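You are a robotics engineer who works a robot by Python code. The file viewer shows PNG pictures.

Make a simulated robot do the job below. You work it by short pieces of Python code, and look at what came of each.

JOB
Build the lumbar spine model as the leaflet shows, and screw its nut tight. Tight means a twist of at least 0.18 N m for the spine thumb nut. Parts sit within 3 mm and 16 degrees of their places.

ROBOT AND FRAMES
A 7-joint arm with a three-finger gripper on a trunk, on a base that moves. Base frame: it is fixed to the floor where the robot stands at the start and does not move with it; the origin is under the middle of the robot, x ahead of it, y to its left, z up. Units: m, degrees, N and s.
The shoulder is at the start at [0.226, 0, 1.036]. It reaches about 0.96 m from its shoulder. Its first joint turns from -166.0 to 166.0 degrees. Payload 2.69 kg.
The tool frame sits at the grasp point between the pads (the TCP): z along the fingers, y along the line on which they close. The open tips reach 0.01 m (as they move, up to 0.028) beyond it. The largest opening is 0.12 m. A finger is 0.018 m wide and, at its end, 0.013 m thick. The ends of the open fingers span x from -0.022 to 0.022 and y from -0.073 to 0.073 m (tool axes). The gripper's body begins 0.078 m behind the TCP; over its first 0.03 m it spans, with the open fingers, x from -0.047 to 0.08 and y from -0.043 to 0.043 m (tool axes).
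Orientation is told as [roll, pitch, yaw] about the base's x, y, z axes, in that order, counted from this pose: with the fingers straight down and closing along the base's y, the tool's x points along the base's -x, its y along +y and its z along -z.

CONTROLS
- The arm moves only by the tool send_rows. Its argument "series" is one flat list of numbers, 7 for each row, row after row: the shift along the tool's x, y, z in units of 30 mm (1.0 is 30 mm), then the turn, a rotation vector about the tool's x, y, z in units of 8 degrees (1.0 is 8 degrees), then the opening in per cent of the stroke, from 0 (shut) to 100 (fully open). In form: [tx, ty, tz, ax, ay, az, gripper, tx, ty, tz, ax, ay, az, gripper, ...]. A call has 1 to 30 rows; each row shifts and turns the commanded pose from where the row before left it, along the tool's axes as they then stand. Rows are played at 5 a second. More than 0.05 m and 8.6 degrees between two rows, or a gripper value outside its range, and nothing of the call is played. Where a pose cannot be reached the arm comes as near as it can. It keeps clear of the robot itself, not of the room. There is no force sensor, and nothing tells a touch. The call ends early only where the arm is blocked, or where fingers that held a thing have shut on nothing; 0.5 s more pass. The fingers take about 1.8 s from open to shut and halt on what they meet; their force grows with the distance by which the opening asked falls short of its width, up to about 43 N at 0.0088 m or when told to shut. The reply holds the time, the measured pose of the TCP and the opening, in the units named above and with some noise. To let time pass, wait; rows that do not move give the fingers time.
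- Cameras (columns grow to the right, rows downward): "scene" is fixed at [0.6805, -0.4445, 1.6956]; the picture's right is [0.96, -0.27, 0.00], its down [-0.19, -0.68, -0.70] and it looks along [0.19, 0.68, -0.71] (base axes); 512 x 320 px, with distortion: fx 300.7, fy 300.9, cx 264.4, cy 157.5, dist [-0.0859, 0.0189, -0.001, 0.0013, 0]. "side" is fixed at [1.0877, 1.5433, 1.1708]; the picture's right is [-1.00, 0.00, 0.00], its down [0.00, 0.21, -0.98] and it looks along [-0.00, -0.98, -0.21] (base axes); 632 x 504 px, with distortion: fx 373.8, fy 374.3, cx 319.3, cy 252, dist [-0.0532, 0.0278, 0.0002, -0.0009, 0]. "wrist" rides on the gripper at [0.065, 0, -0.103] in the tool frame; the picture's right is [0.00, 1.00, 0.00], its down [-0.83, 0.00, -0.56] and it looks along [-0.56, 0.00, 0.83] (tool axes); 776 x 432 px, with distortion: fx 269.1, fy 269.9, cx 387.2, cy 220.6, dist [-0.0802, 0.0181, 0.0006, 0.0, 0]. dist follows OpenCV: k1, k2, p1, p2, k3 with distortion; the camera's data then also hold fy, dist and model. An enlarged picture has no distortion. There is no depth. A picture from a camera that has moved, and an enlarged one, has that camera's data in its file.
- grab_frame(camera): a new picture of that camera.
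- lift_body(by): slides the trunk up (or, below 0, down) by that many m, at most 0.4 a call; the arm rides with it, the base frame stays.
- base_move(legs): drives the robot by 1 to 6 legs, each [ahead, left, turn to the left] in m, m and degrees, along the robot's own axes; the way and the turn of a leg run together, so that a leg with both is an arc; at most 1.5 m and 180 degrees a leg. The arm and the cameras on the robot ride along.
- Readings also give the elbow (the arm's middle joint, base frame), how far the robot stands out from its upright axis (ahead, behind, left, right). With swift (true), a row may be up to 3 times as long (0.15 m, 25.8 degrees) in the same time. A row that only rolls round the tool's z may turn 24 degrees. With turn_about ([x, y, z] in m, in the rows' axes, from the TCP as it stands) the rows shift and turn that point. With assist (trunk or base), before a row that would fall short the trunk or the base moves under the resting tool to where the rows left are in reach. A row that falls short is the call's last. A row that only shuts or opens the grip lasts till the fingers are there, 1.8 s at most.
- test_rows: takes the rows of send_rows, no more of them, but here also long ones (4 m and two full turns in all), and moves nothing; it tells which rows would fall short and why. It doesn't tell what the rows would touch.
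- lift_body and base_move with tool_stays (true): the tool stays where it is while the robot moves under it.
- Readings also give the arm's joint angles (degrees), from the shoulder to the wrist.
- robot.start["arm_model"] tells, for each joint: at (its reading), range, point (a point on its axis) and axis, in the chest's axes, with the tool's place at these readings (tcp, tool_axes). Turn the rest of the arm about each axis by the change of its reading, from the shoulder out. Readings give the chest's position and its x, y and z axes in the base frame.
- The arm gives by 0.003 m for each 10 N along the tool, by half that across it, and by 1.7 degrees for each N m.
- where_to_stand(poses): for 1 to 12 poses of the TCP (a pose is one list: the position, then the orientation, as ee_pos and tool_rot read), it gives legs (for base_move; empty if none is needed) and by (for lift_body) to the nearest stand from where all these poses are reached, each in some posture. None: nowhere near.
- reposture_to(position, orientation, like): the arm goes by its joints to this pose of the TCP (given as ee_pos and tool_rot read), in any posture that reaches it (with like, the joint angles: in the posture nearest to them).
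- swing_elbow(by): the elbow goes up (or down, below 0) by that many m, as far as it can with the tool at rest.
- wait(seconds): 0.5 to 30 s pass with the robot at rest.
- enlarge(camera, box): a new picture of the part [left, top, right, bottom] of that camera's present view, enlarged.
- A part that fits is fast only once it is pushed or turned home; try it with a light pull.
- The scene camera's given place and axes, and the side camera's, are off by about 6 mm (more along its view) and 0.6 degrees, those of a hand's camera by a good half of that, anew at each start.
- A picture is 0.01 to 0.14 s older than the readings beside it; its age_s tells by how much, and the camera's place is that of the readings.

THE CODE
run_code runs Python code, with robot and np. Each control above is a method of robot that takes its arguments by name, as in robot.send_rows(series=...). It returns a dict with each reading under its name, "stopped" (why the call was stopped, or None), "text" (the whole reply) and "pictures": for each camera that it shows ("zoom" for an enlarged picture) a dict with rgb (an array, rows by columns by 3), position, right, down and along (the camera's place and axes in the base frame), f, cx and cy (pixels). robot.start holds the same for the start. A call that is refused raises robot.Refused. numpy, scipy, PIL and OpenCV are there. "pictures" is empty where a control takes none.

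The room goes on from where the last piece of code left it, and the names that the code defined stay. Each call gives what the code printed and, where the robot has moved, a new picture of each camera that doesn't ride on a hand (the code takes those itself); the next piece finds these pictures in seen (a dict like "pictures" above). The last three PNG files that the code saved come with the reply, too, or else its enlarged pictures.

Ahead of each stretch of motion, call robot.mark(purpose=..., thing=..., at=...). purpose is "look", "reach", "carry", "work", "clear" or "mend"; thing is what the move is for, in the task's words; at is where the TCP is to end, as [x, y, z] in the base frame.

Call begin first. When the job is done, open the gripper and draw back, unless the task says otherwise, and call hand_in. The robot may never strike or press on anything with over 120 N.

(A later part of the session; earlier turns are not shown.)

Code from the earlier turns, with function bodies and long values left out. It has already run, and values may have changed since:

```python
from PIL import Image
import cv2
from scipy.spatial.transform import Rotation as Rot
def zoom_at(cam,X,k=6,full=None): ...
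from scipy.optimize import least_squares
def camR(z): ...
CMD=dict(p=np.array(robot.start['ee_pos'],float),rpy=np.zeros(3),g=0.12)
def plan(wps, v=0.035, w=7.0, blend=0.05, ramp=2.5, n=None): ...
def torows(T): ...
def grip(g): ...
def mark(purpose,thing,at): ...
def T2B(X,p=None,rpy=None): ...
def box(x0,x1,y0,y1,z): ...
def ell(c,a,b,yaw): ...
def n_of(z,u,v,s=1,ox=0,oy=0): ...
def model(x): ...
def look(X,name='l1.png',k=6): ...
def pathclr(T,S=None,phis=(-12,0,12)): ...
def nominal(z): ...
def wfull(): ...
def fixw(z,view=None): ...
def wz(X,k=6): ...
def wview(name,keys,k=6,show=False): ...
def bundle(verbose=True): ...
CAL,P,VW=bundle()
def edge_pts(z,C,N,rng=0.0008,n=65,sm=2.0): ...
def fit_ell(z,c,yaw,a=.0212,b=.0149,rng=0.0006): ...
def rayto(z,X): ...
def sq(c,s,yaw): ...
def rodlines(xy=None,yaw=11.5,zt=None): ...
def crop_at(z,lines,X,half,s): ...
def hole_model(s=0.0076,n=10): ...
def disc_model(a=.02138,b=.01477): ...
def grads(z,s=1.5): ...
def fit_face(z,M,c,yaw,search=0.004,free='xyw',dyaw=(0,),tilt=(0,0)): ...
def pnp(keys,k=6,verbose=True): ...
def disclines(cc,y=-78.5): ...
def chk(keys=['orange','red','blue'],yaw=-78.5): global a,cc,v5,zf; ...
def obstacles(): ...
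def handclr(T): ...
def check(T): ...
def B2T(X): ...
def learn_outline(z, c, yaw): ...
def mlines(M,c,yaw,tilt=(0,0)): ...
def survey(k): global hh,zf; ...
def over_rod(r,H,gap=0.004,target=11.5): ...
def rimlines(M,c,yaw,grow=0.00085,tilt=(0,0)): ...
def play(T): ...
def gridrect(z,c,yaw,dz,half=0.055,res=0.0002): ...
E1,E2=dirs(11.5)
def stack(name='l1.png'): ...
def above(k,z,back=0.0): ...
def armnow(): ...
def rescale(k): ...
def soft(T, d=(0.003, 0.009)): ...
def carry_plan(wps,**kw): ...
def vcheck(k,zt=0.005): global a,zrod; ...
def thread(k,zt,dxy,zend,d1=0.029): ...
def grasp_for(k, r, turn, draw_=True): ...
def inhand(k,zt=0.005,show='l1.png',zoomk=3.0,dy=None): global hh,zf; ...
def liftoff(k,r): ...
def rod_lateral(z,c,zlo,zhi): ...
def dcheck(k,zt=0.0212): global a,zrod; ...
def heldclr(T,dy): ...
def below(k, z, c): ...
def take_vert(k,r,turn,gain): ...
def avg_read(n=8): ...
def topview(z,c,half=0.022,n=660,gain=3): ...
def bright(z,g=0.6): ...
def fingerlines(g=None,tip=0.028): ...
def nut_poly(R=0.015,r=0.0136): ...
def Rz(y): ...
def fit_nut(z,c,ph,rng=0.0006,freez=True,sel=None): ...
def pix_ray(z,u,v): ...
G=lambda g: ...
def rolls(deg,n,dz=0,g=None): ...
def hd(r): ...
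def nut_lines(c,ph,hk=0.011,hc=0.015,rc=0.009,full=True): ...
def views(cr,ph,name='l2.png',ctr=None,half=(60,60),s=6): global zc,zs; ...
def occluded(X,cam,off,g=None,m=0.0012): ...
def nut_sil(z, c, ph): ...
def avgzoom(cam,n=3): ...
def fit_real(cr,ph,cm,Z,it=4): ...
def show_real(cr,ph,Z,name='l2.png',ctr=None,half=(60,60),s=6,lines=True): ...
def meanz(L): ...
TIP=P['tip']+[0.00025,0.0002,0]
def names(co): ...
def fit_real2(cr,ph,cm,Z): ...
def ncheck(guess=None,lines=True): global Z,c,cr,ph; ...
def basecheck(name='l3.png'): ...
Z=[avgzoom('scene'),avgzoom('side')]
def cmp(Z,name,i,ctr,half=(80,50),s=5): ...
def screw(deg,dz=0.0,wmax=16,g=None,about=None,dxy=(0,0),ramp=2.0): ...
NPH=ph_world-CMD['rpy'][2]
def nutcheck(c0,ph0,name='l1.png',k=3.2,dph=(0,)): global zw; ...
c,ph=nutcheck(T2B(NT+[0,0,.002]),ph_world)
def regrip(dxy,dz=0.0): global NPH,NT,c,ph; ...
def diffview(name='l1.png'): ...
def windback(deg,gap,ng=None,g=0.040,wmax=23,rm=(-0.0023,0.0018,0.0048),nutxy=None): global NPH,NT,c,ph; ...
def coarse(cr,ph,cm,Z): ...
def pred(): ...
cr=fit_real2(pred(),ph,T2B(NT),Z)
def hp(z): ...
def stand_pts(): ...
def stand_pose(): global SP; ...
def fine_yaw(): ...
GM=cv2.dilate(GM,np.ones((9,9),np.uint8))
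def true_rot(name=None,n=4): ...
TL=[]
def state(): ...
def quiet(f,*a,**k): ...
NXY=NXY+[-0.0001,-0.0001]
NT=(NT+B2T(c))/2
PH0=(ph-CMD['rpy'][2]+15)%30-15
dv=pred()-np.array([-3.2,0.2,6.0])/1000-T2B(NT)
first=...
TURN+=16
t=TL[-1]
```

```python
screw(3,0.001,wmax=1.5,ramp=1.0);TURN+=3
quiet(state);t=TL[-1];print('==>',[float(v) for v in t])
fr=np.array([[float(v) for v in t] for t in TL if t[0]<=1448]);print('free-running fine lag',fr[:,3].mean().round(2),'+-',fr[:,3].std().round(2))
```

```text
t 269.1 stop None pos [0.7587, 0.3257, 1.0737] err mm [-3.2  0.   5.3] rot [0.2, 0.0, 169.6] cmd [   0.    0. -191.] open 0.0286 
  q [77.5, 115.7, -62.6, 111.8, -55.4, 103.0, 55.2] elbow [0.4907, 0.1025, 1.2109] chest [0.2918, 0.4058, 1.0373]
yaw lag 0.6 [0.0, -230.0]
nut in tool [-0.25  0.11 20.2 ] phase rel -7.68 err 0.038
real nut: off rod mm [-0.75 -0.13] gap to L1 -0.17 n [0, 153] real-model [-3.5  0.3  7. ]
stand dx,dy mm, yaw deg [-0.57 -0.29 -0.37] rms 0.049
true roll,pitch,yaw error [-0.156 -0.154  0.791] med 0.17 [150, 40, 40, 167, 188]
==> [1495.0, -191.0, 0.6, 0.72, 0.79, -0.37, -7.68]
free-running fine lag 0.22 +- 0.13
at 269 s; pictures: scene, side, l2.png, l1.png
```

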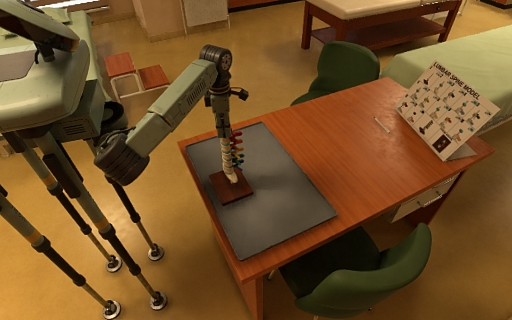

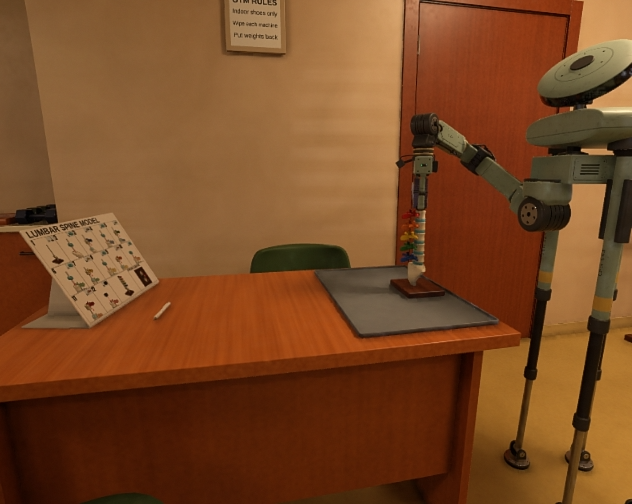

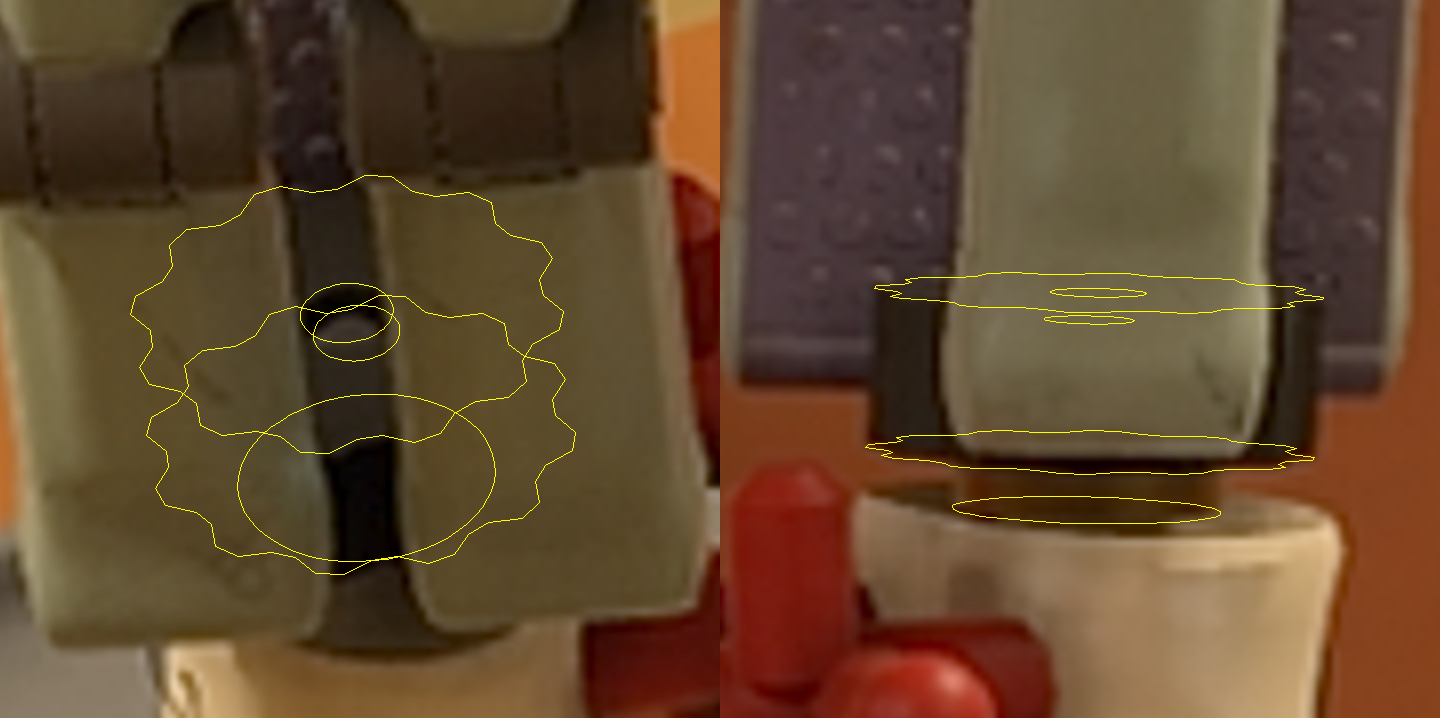

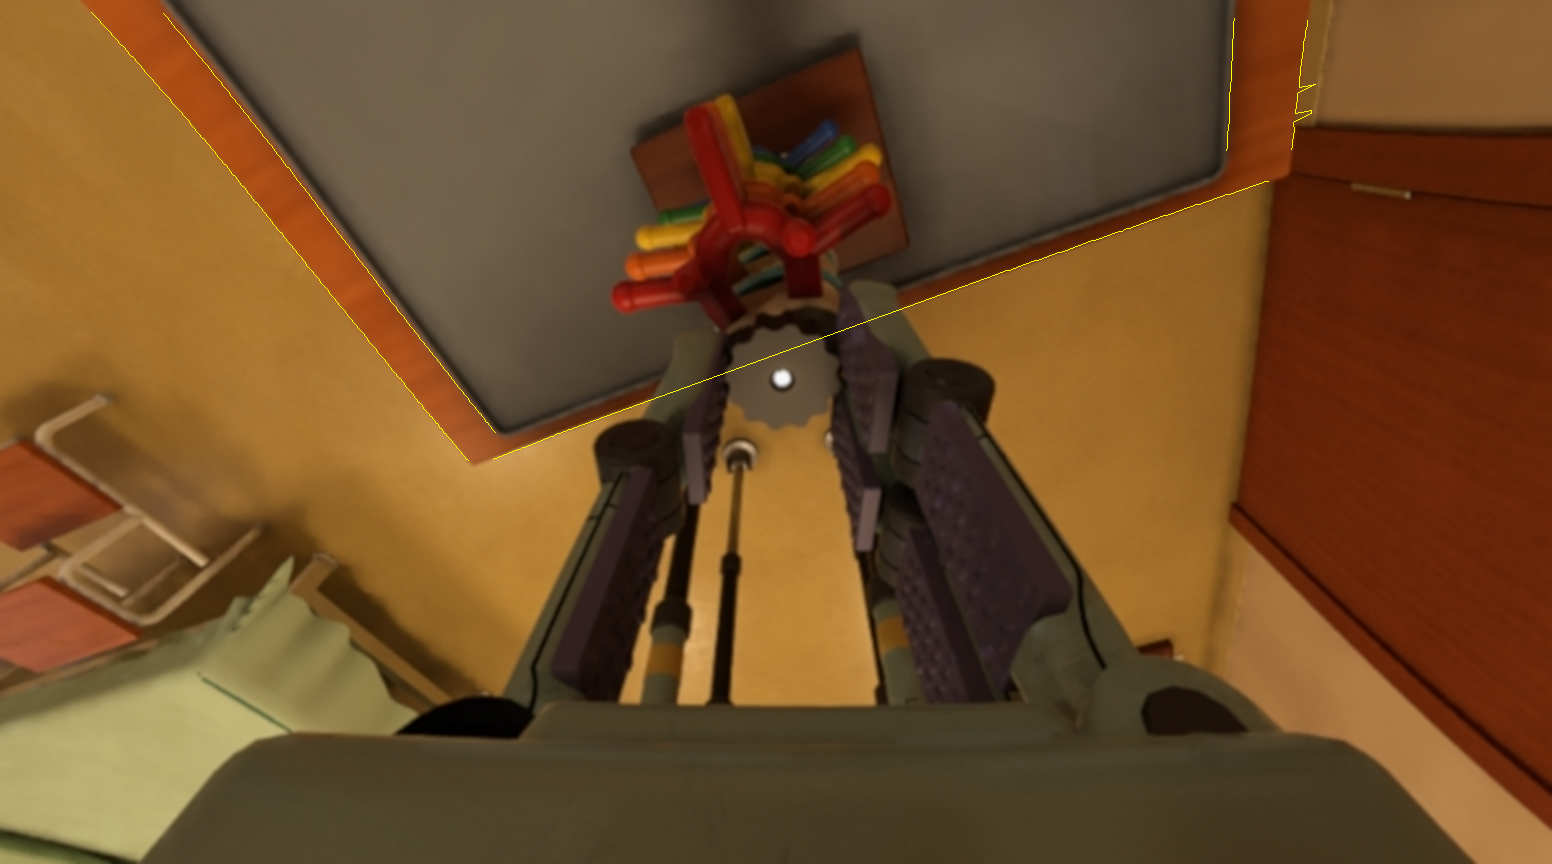

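```python
mark('clear','spine thumb nut',np.r_[CMD['p'][:2],1.125])
play(np.array([np.r_[CMD['p']+[0,0,0.0022],CMD['rpy'],CMD['g']]]))
zA=meanz([fixw(wfull()) for _ in range(6)]);fA=fine_yaw();tA=true_rot();cA,phA=nutcheck(T2B(NT),NPH+CMD['rpy'][2],name=None)
grip(0.046)
zB=meanz([fixw(wfull()) for _ in range(6)]);fB=fine_yaw();tB=true_rot();cB,phB=nutcheck(T2B(NT),NPH+CMD['rpy'][2],name=None)
# rotation between the two pictures from far features
gA,gB=[cv2.cvtColor(z['rgb'],cv2.COLOR_RGB2GRAY) for z in(zA,zB)]
msk=(cv2.dilate(GM,np.ones((41,41),np.uint8))==0).astype(np.uint8);msk[:10]=0;msk[:,:10]=0;msk[:,-10:]=0
gB=np.clip(gB*(gA[msk>0].mean()/gB[msk>0].mean()),0,255).astype(np.uint8)
pa_=cv2.goodFeaturesToTrack(gA,200,0.02,6,mask=msk);pb_,ok_,_=cv2.calcOpticalFlowPyrLK(gA,gB,pa_,None,winSize=(15,15),maxLevel=1)
Kw=np.array([[269.1,0,387.2],[0,269.9,220.6],[0,0,1]]);dw=np.array([-0.0802,0.0181,0.0006,0,0])
def rays(p): q=cv2.undistortPointsIter(p[ok_[:,0]>0],Kw,dw,None,None,(3,50,1e-9))[:,0];r=np.c_[q,np.ones(len(q))]@camR(zA).T;return r/np.linalg.norm(r,axis=1)[:,None]
ra,rb=rays(pa_),rays(pb_);tr_=cA-cB
Xt=zA['position']+ra*((0.763-zA['position'][2])/ra[:,2])[:,None]-np.r_[TIP[:2],0]
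ont=(ra[:,2]<0)&(Xt@E1>-0.125)&(abs(Xt@E2)<0.37);dist=np.where(ont,(0.763-zA['position'][2])/ra[:,2],np.minimum(2.5,1.17/np.maximum(-ra[:,2],0.01)))
def res(x): q=ra*dist[:,None]-tr_;q/=np.linalg.norm(q,axis=1)[:,None];return ((rb@Rot.from_rotvec(np.radians(x)).as_matrix().T-q)*270).ravel()
s_=least_squares(res,np.zeros(3),loss='cauchy',f_scale=0.1)
print('spring: reading',round(fA-fB,2),'edges',round(tA[2]-tB[2],2),'nut phase',round(phB-phA,2),'features',(-s_.x).round(3),len(ra),np.median(abs(s_.fun)).round(3),'-> N m',round(-s_.x[2]/1.7,3))
```

```text
t 269.5 stop None pos [0.7587, 0.3257, 1.0737] err mm [-3.2  0.   3.1] rot [0.3, -0.1, 169.2] cmd [   0.    0. -191.] open 0.0286 
  q [77.5, 115.8, -62.7, 111.7, -55.3, 103.0, 55.4] elbow [0.4907, 0.1025, 1.2109] chest [0.2919, 0.4057, 1.0373]
true roll,pitch,yaw error [0.211 0.039 0.318] med 0.13 [148, 40, 40, 167, 188]
nut in tool [-0.24  0.11 20.18] phase rel -7.62 err 0.041
t 270.3 stop None pos [0.7581, 0.3256, 1.0739] err mm [-3.8 -0.1  3.3] rot [0.0, 0.1, 168.6] cmd [   0.    0. -191.] open 0.0454 
  q [77.7, 115.9, -62.7, 111.9, -55.1, 102.8, 56.0] elbow [0.4916, 0.1055, 1.2128] chest [0.2917, 0.4058, 1.0374]
true roll,pitch,yaw error [-0.065  0.059 -0.142] med 0.1 [148, 40, 40, 167, 188]
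nut in tool [ 0.86  0.06 20.24] phase rel -7.11 err 0.03
spring: reading 0.64 edges 0.46 nut phase 0.5 features [ 0.007 -0.035  0.576] 78 0.061 -> N m 0.339
at 270 s; pictures: scene, side, 1401_zoom.png, 1406_zoom.png, 1407_zoom.png
```

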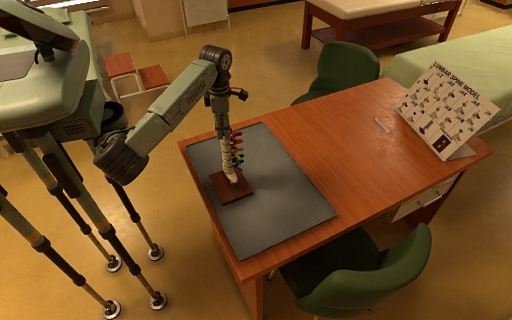

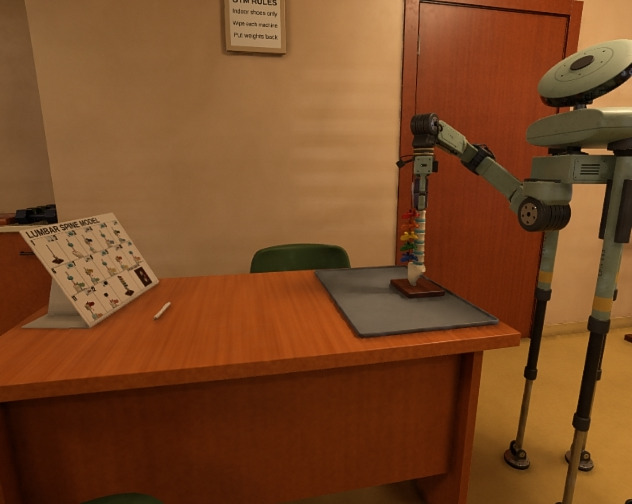

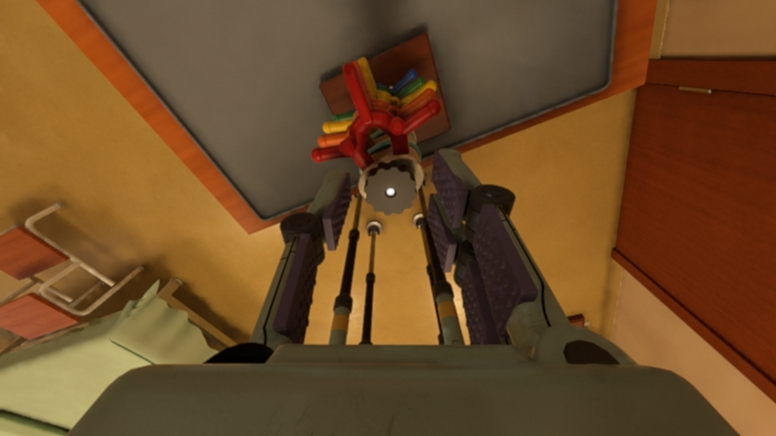

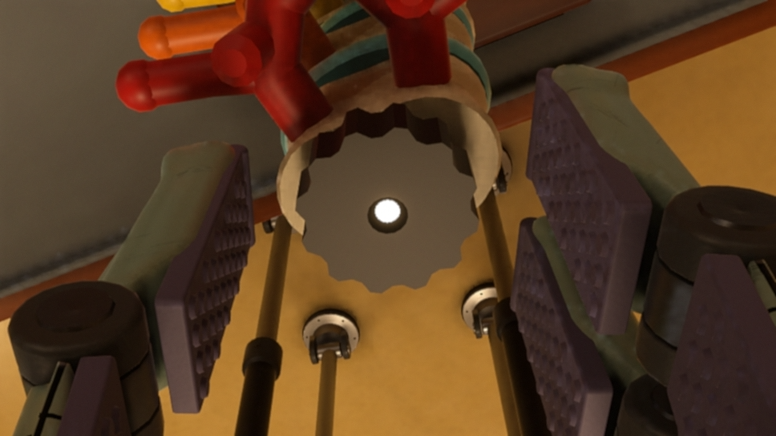

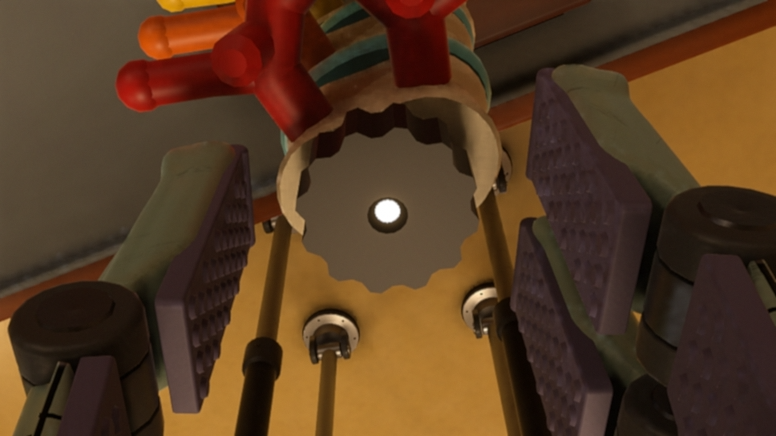

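```python
p0=CMD['p'].copy();best=None
for d_ in[(-0.07,0.08,0.075),(-0.04,0.11,0.07),(0.0,0.12,0.06),(-0.08,0.0,0.055)]:
    T=plan([(p0+[0,0,0.055],None,0.05),(p0+d_,None,0.07)],v=0.022,blend=0.025,ramp=2)
    tx=robot.test_rows(series=torows(T))['text'];print(d_,len(T),tx[:120])
    if tx.startswith('every row'): best=T;break
assert best is not None
mark('clear','spine thumb nut',best[-1,:3])
play(best)
stack('l1.png');stand_pose()
Z=[avgzoom('scene'),avgzoom('side')]
cr=fit_real2(pred(),phB,pred(),Z)
Image.fromarray(zoom_at('scene',P['tip']-[0,0,.13],3.2)['rgb']).resize((1280,800),Image.BICUBIC).save('l2.png')
Image.fromarray(robot.enlarge(camera='side',box=[10,205,170,333])['pictures']['zoom']['rgb']).resize((1264,1008),Image.BICUBIC).save('l3.png')
```

```text
(-0.07, 0.08, 0.075) 9 every row is in reach
t 272.6 stop None pos [0.6884, 0.4064, 1.1495] err mm [-3.5  0.7  3.9] rot [0.3, -0.2, 168.8] cmd [   0.    0. -191.] open 0.0685 
  q [70.3, 118.4, -47.2, 112.9, -43.8, 111.7, 74.5] elbow [0.5194, 0.1268, 1.2332] chest [0.2917, 0.4057, 1.0371]
stand dx,dy mm, yaw deg [-0.56 -0.29 -0.36] rms 0.047
real nut: off rod mm [-0.84 -0.67] gap to L1 -0.14 n [286, 244] real-model [-0.4 -0.5  0.1]
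at 273 s; pictures: scene, side, l1.png, l2.png, l3.png
```

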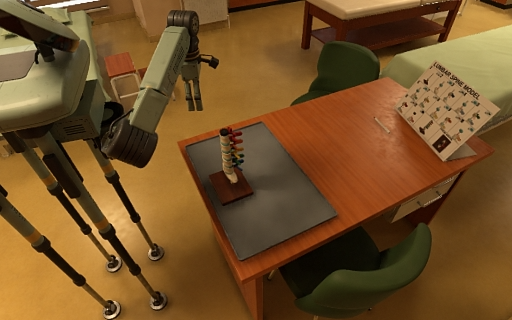

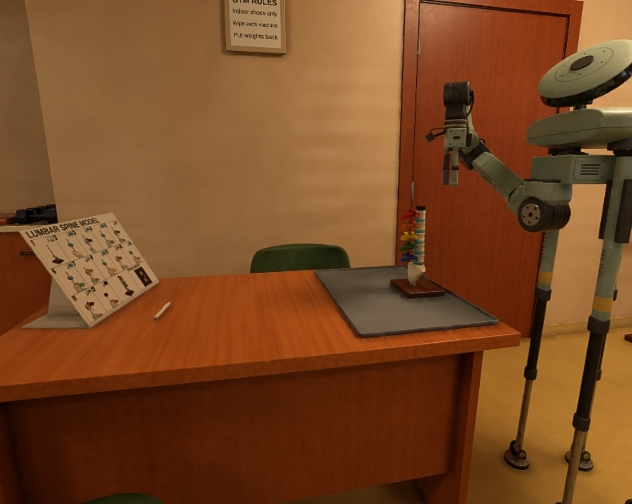

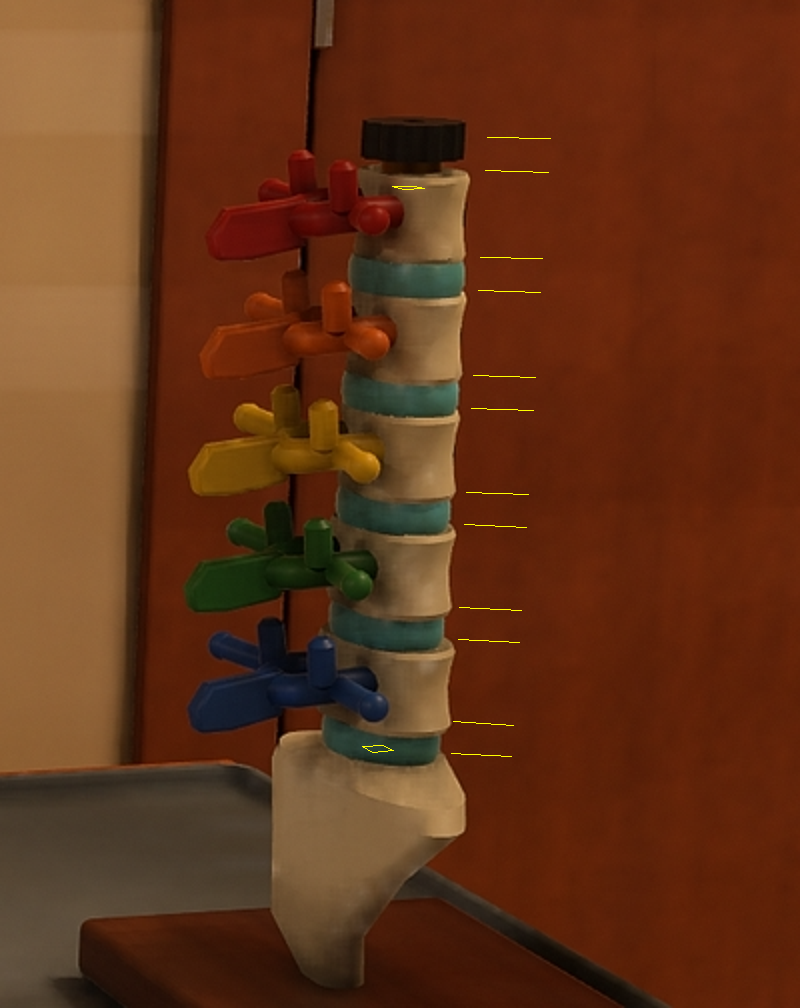

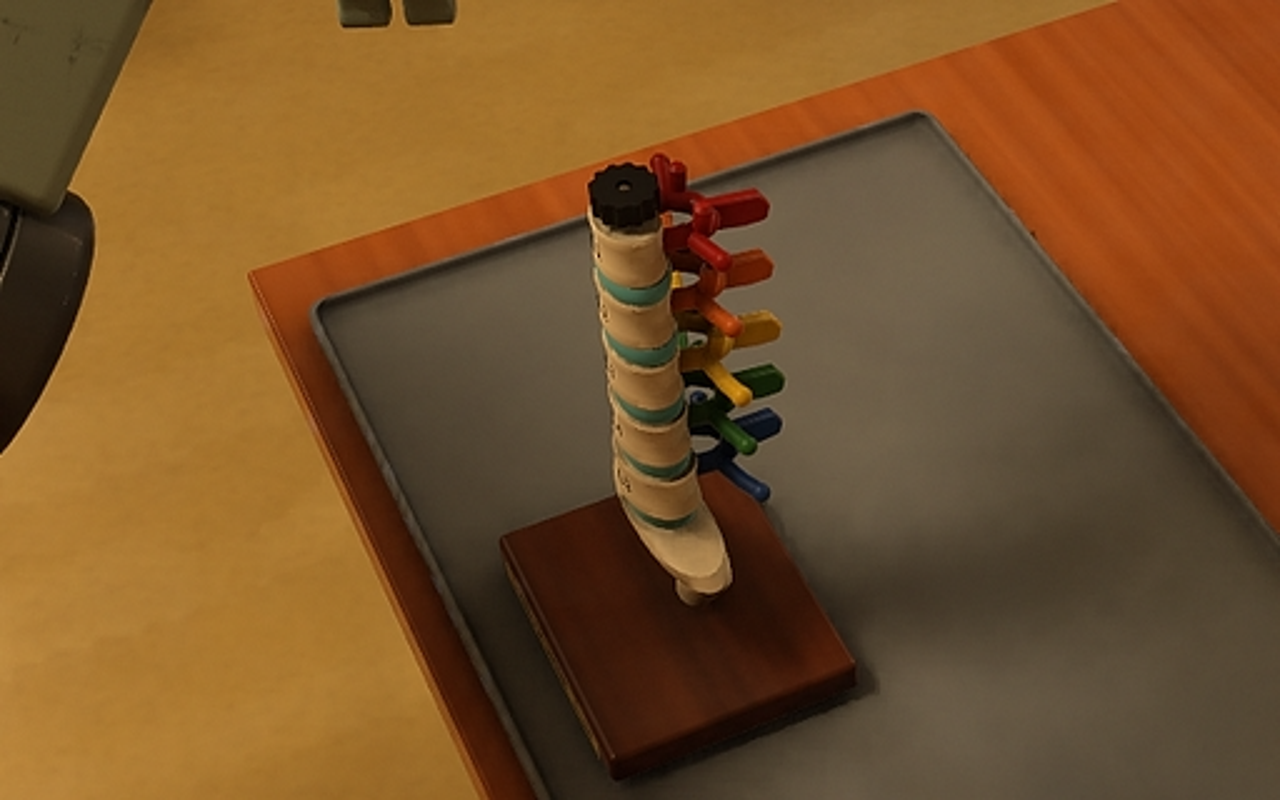

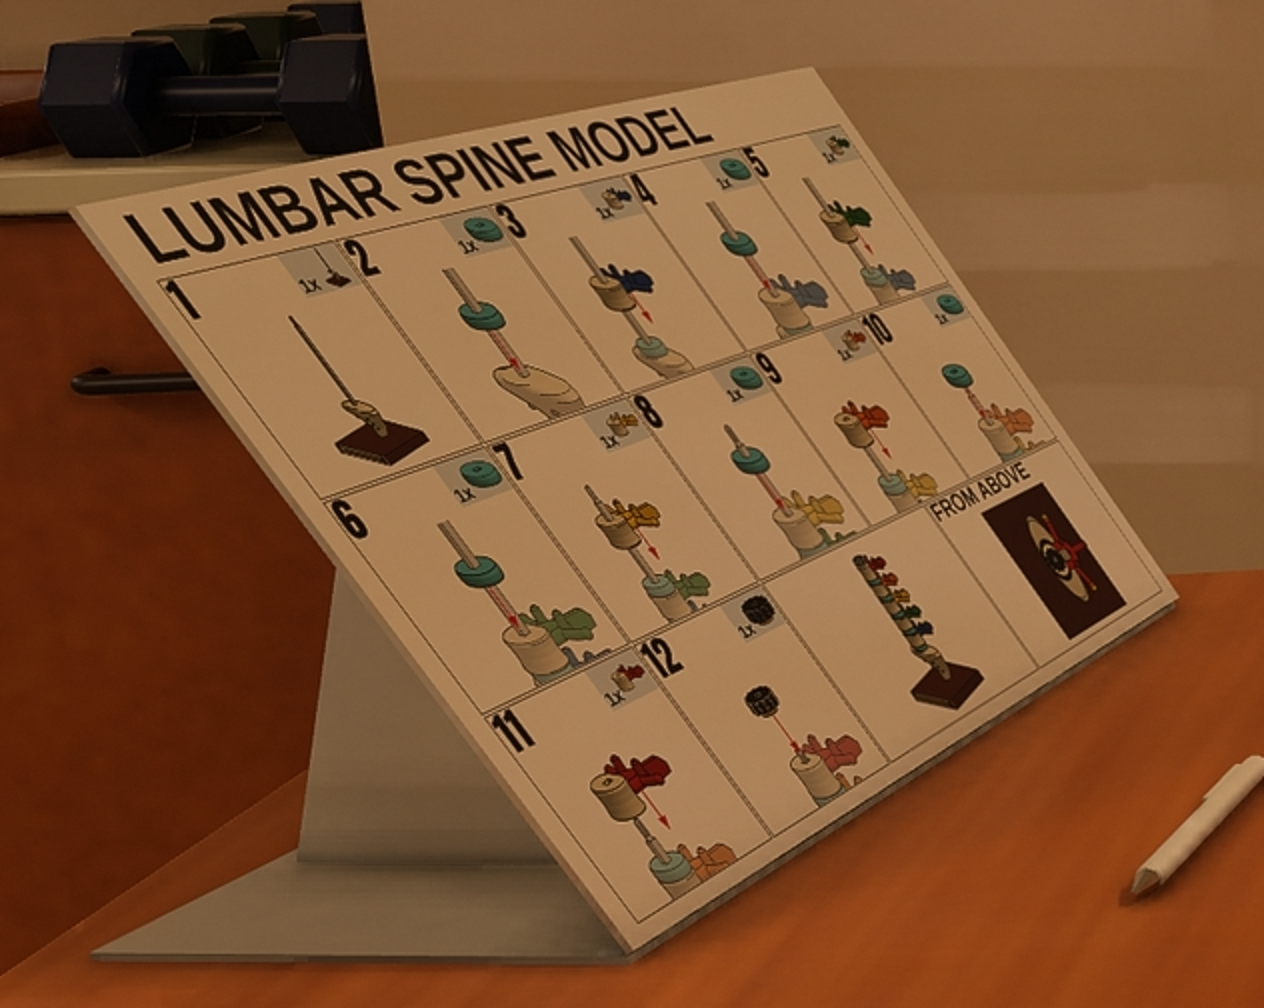

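Request:
hand_in()

```text
Handed in.
```

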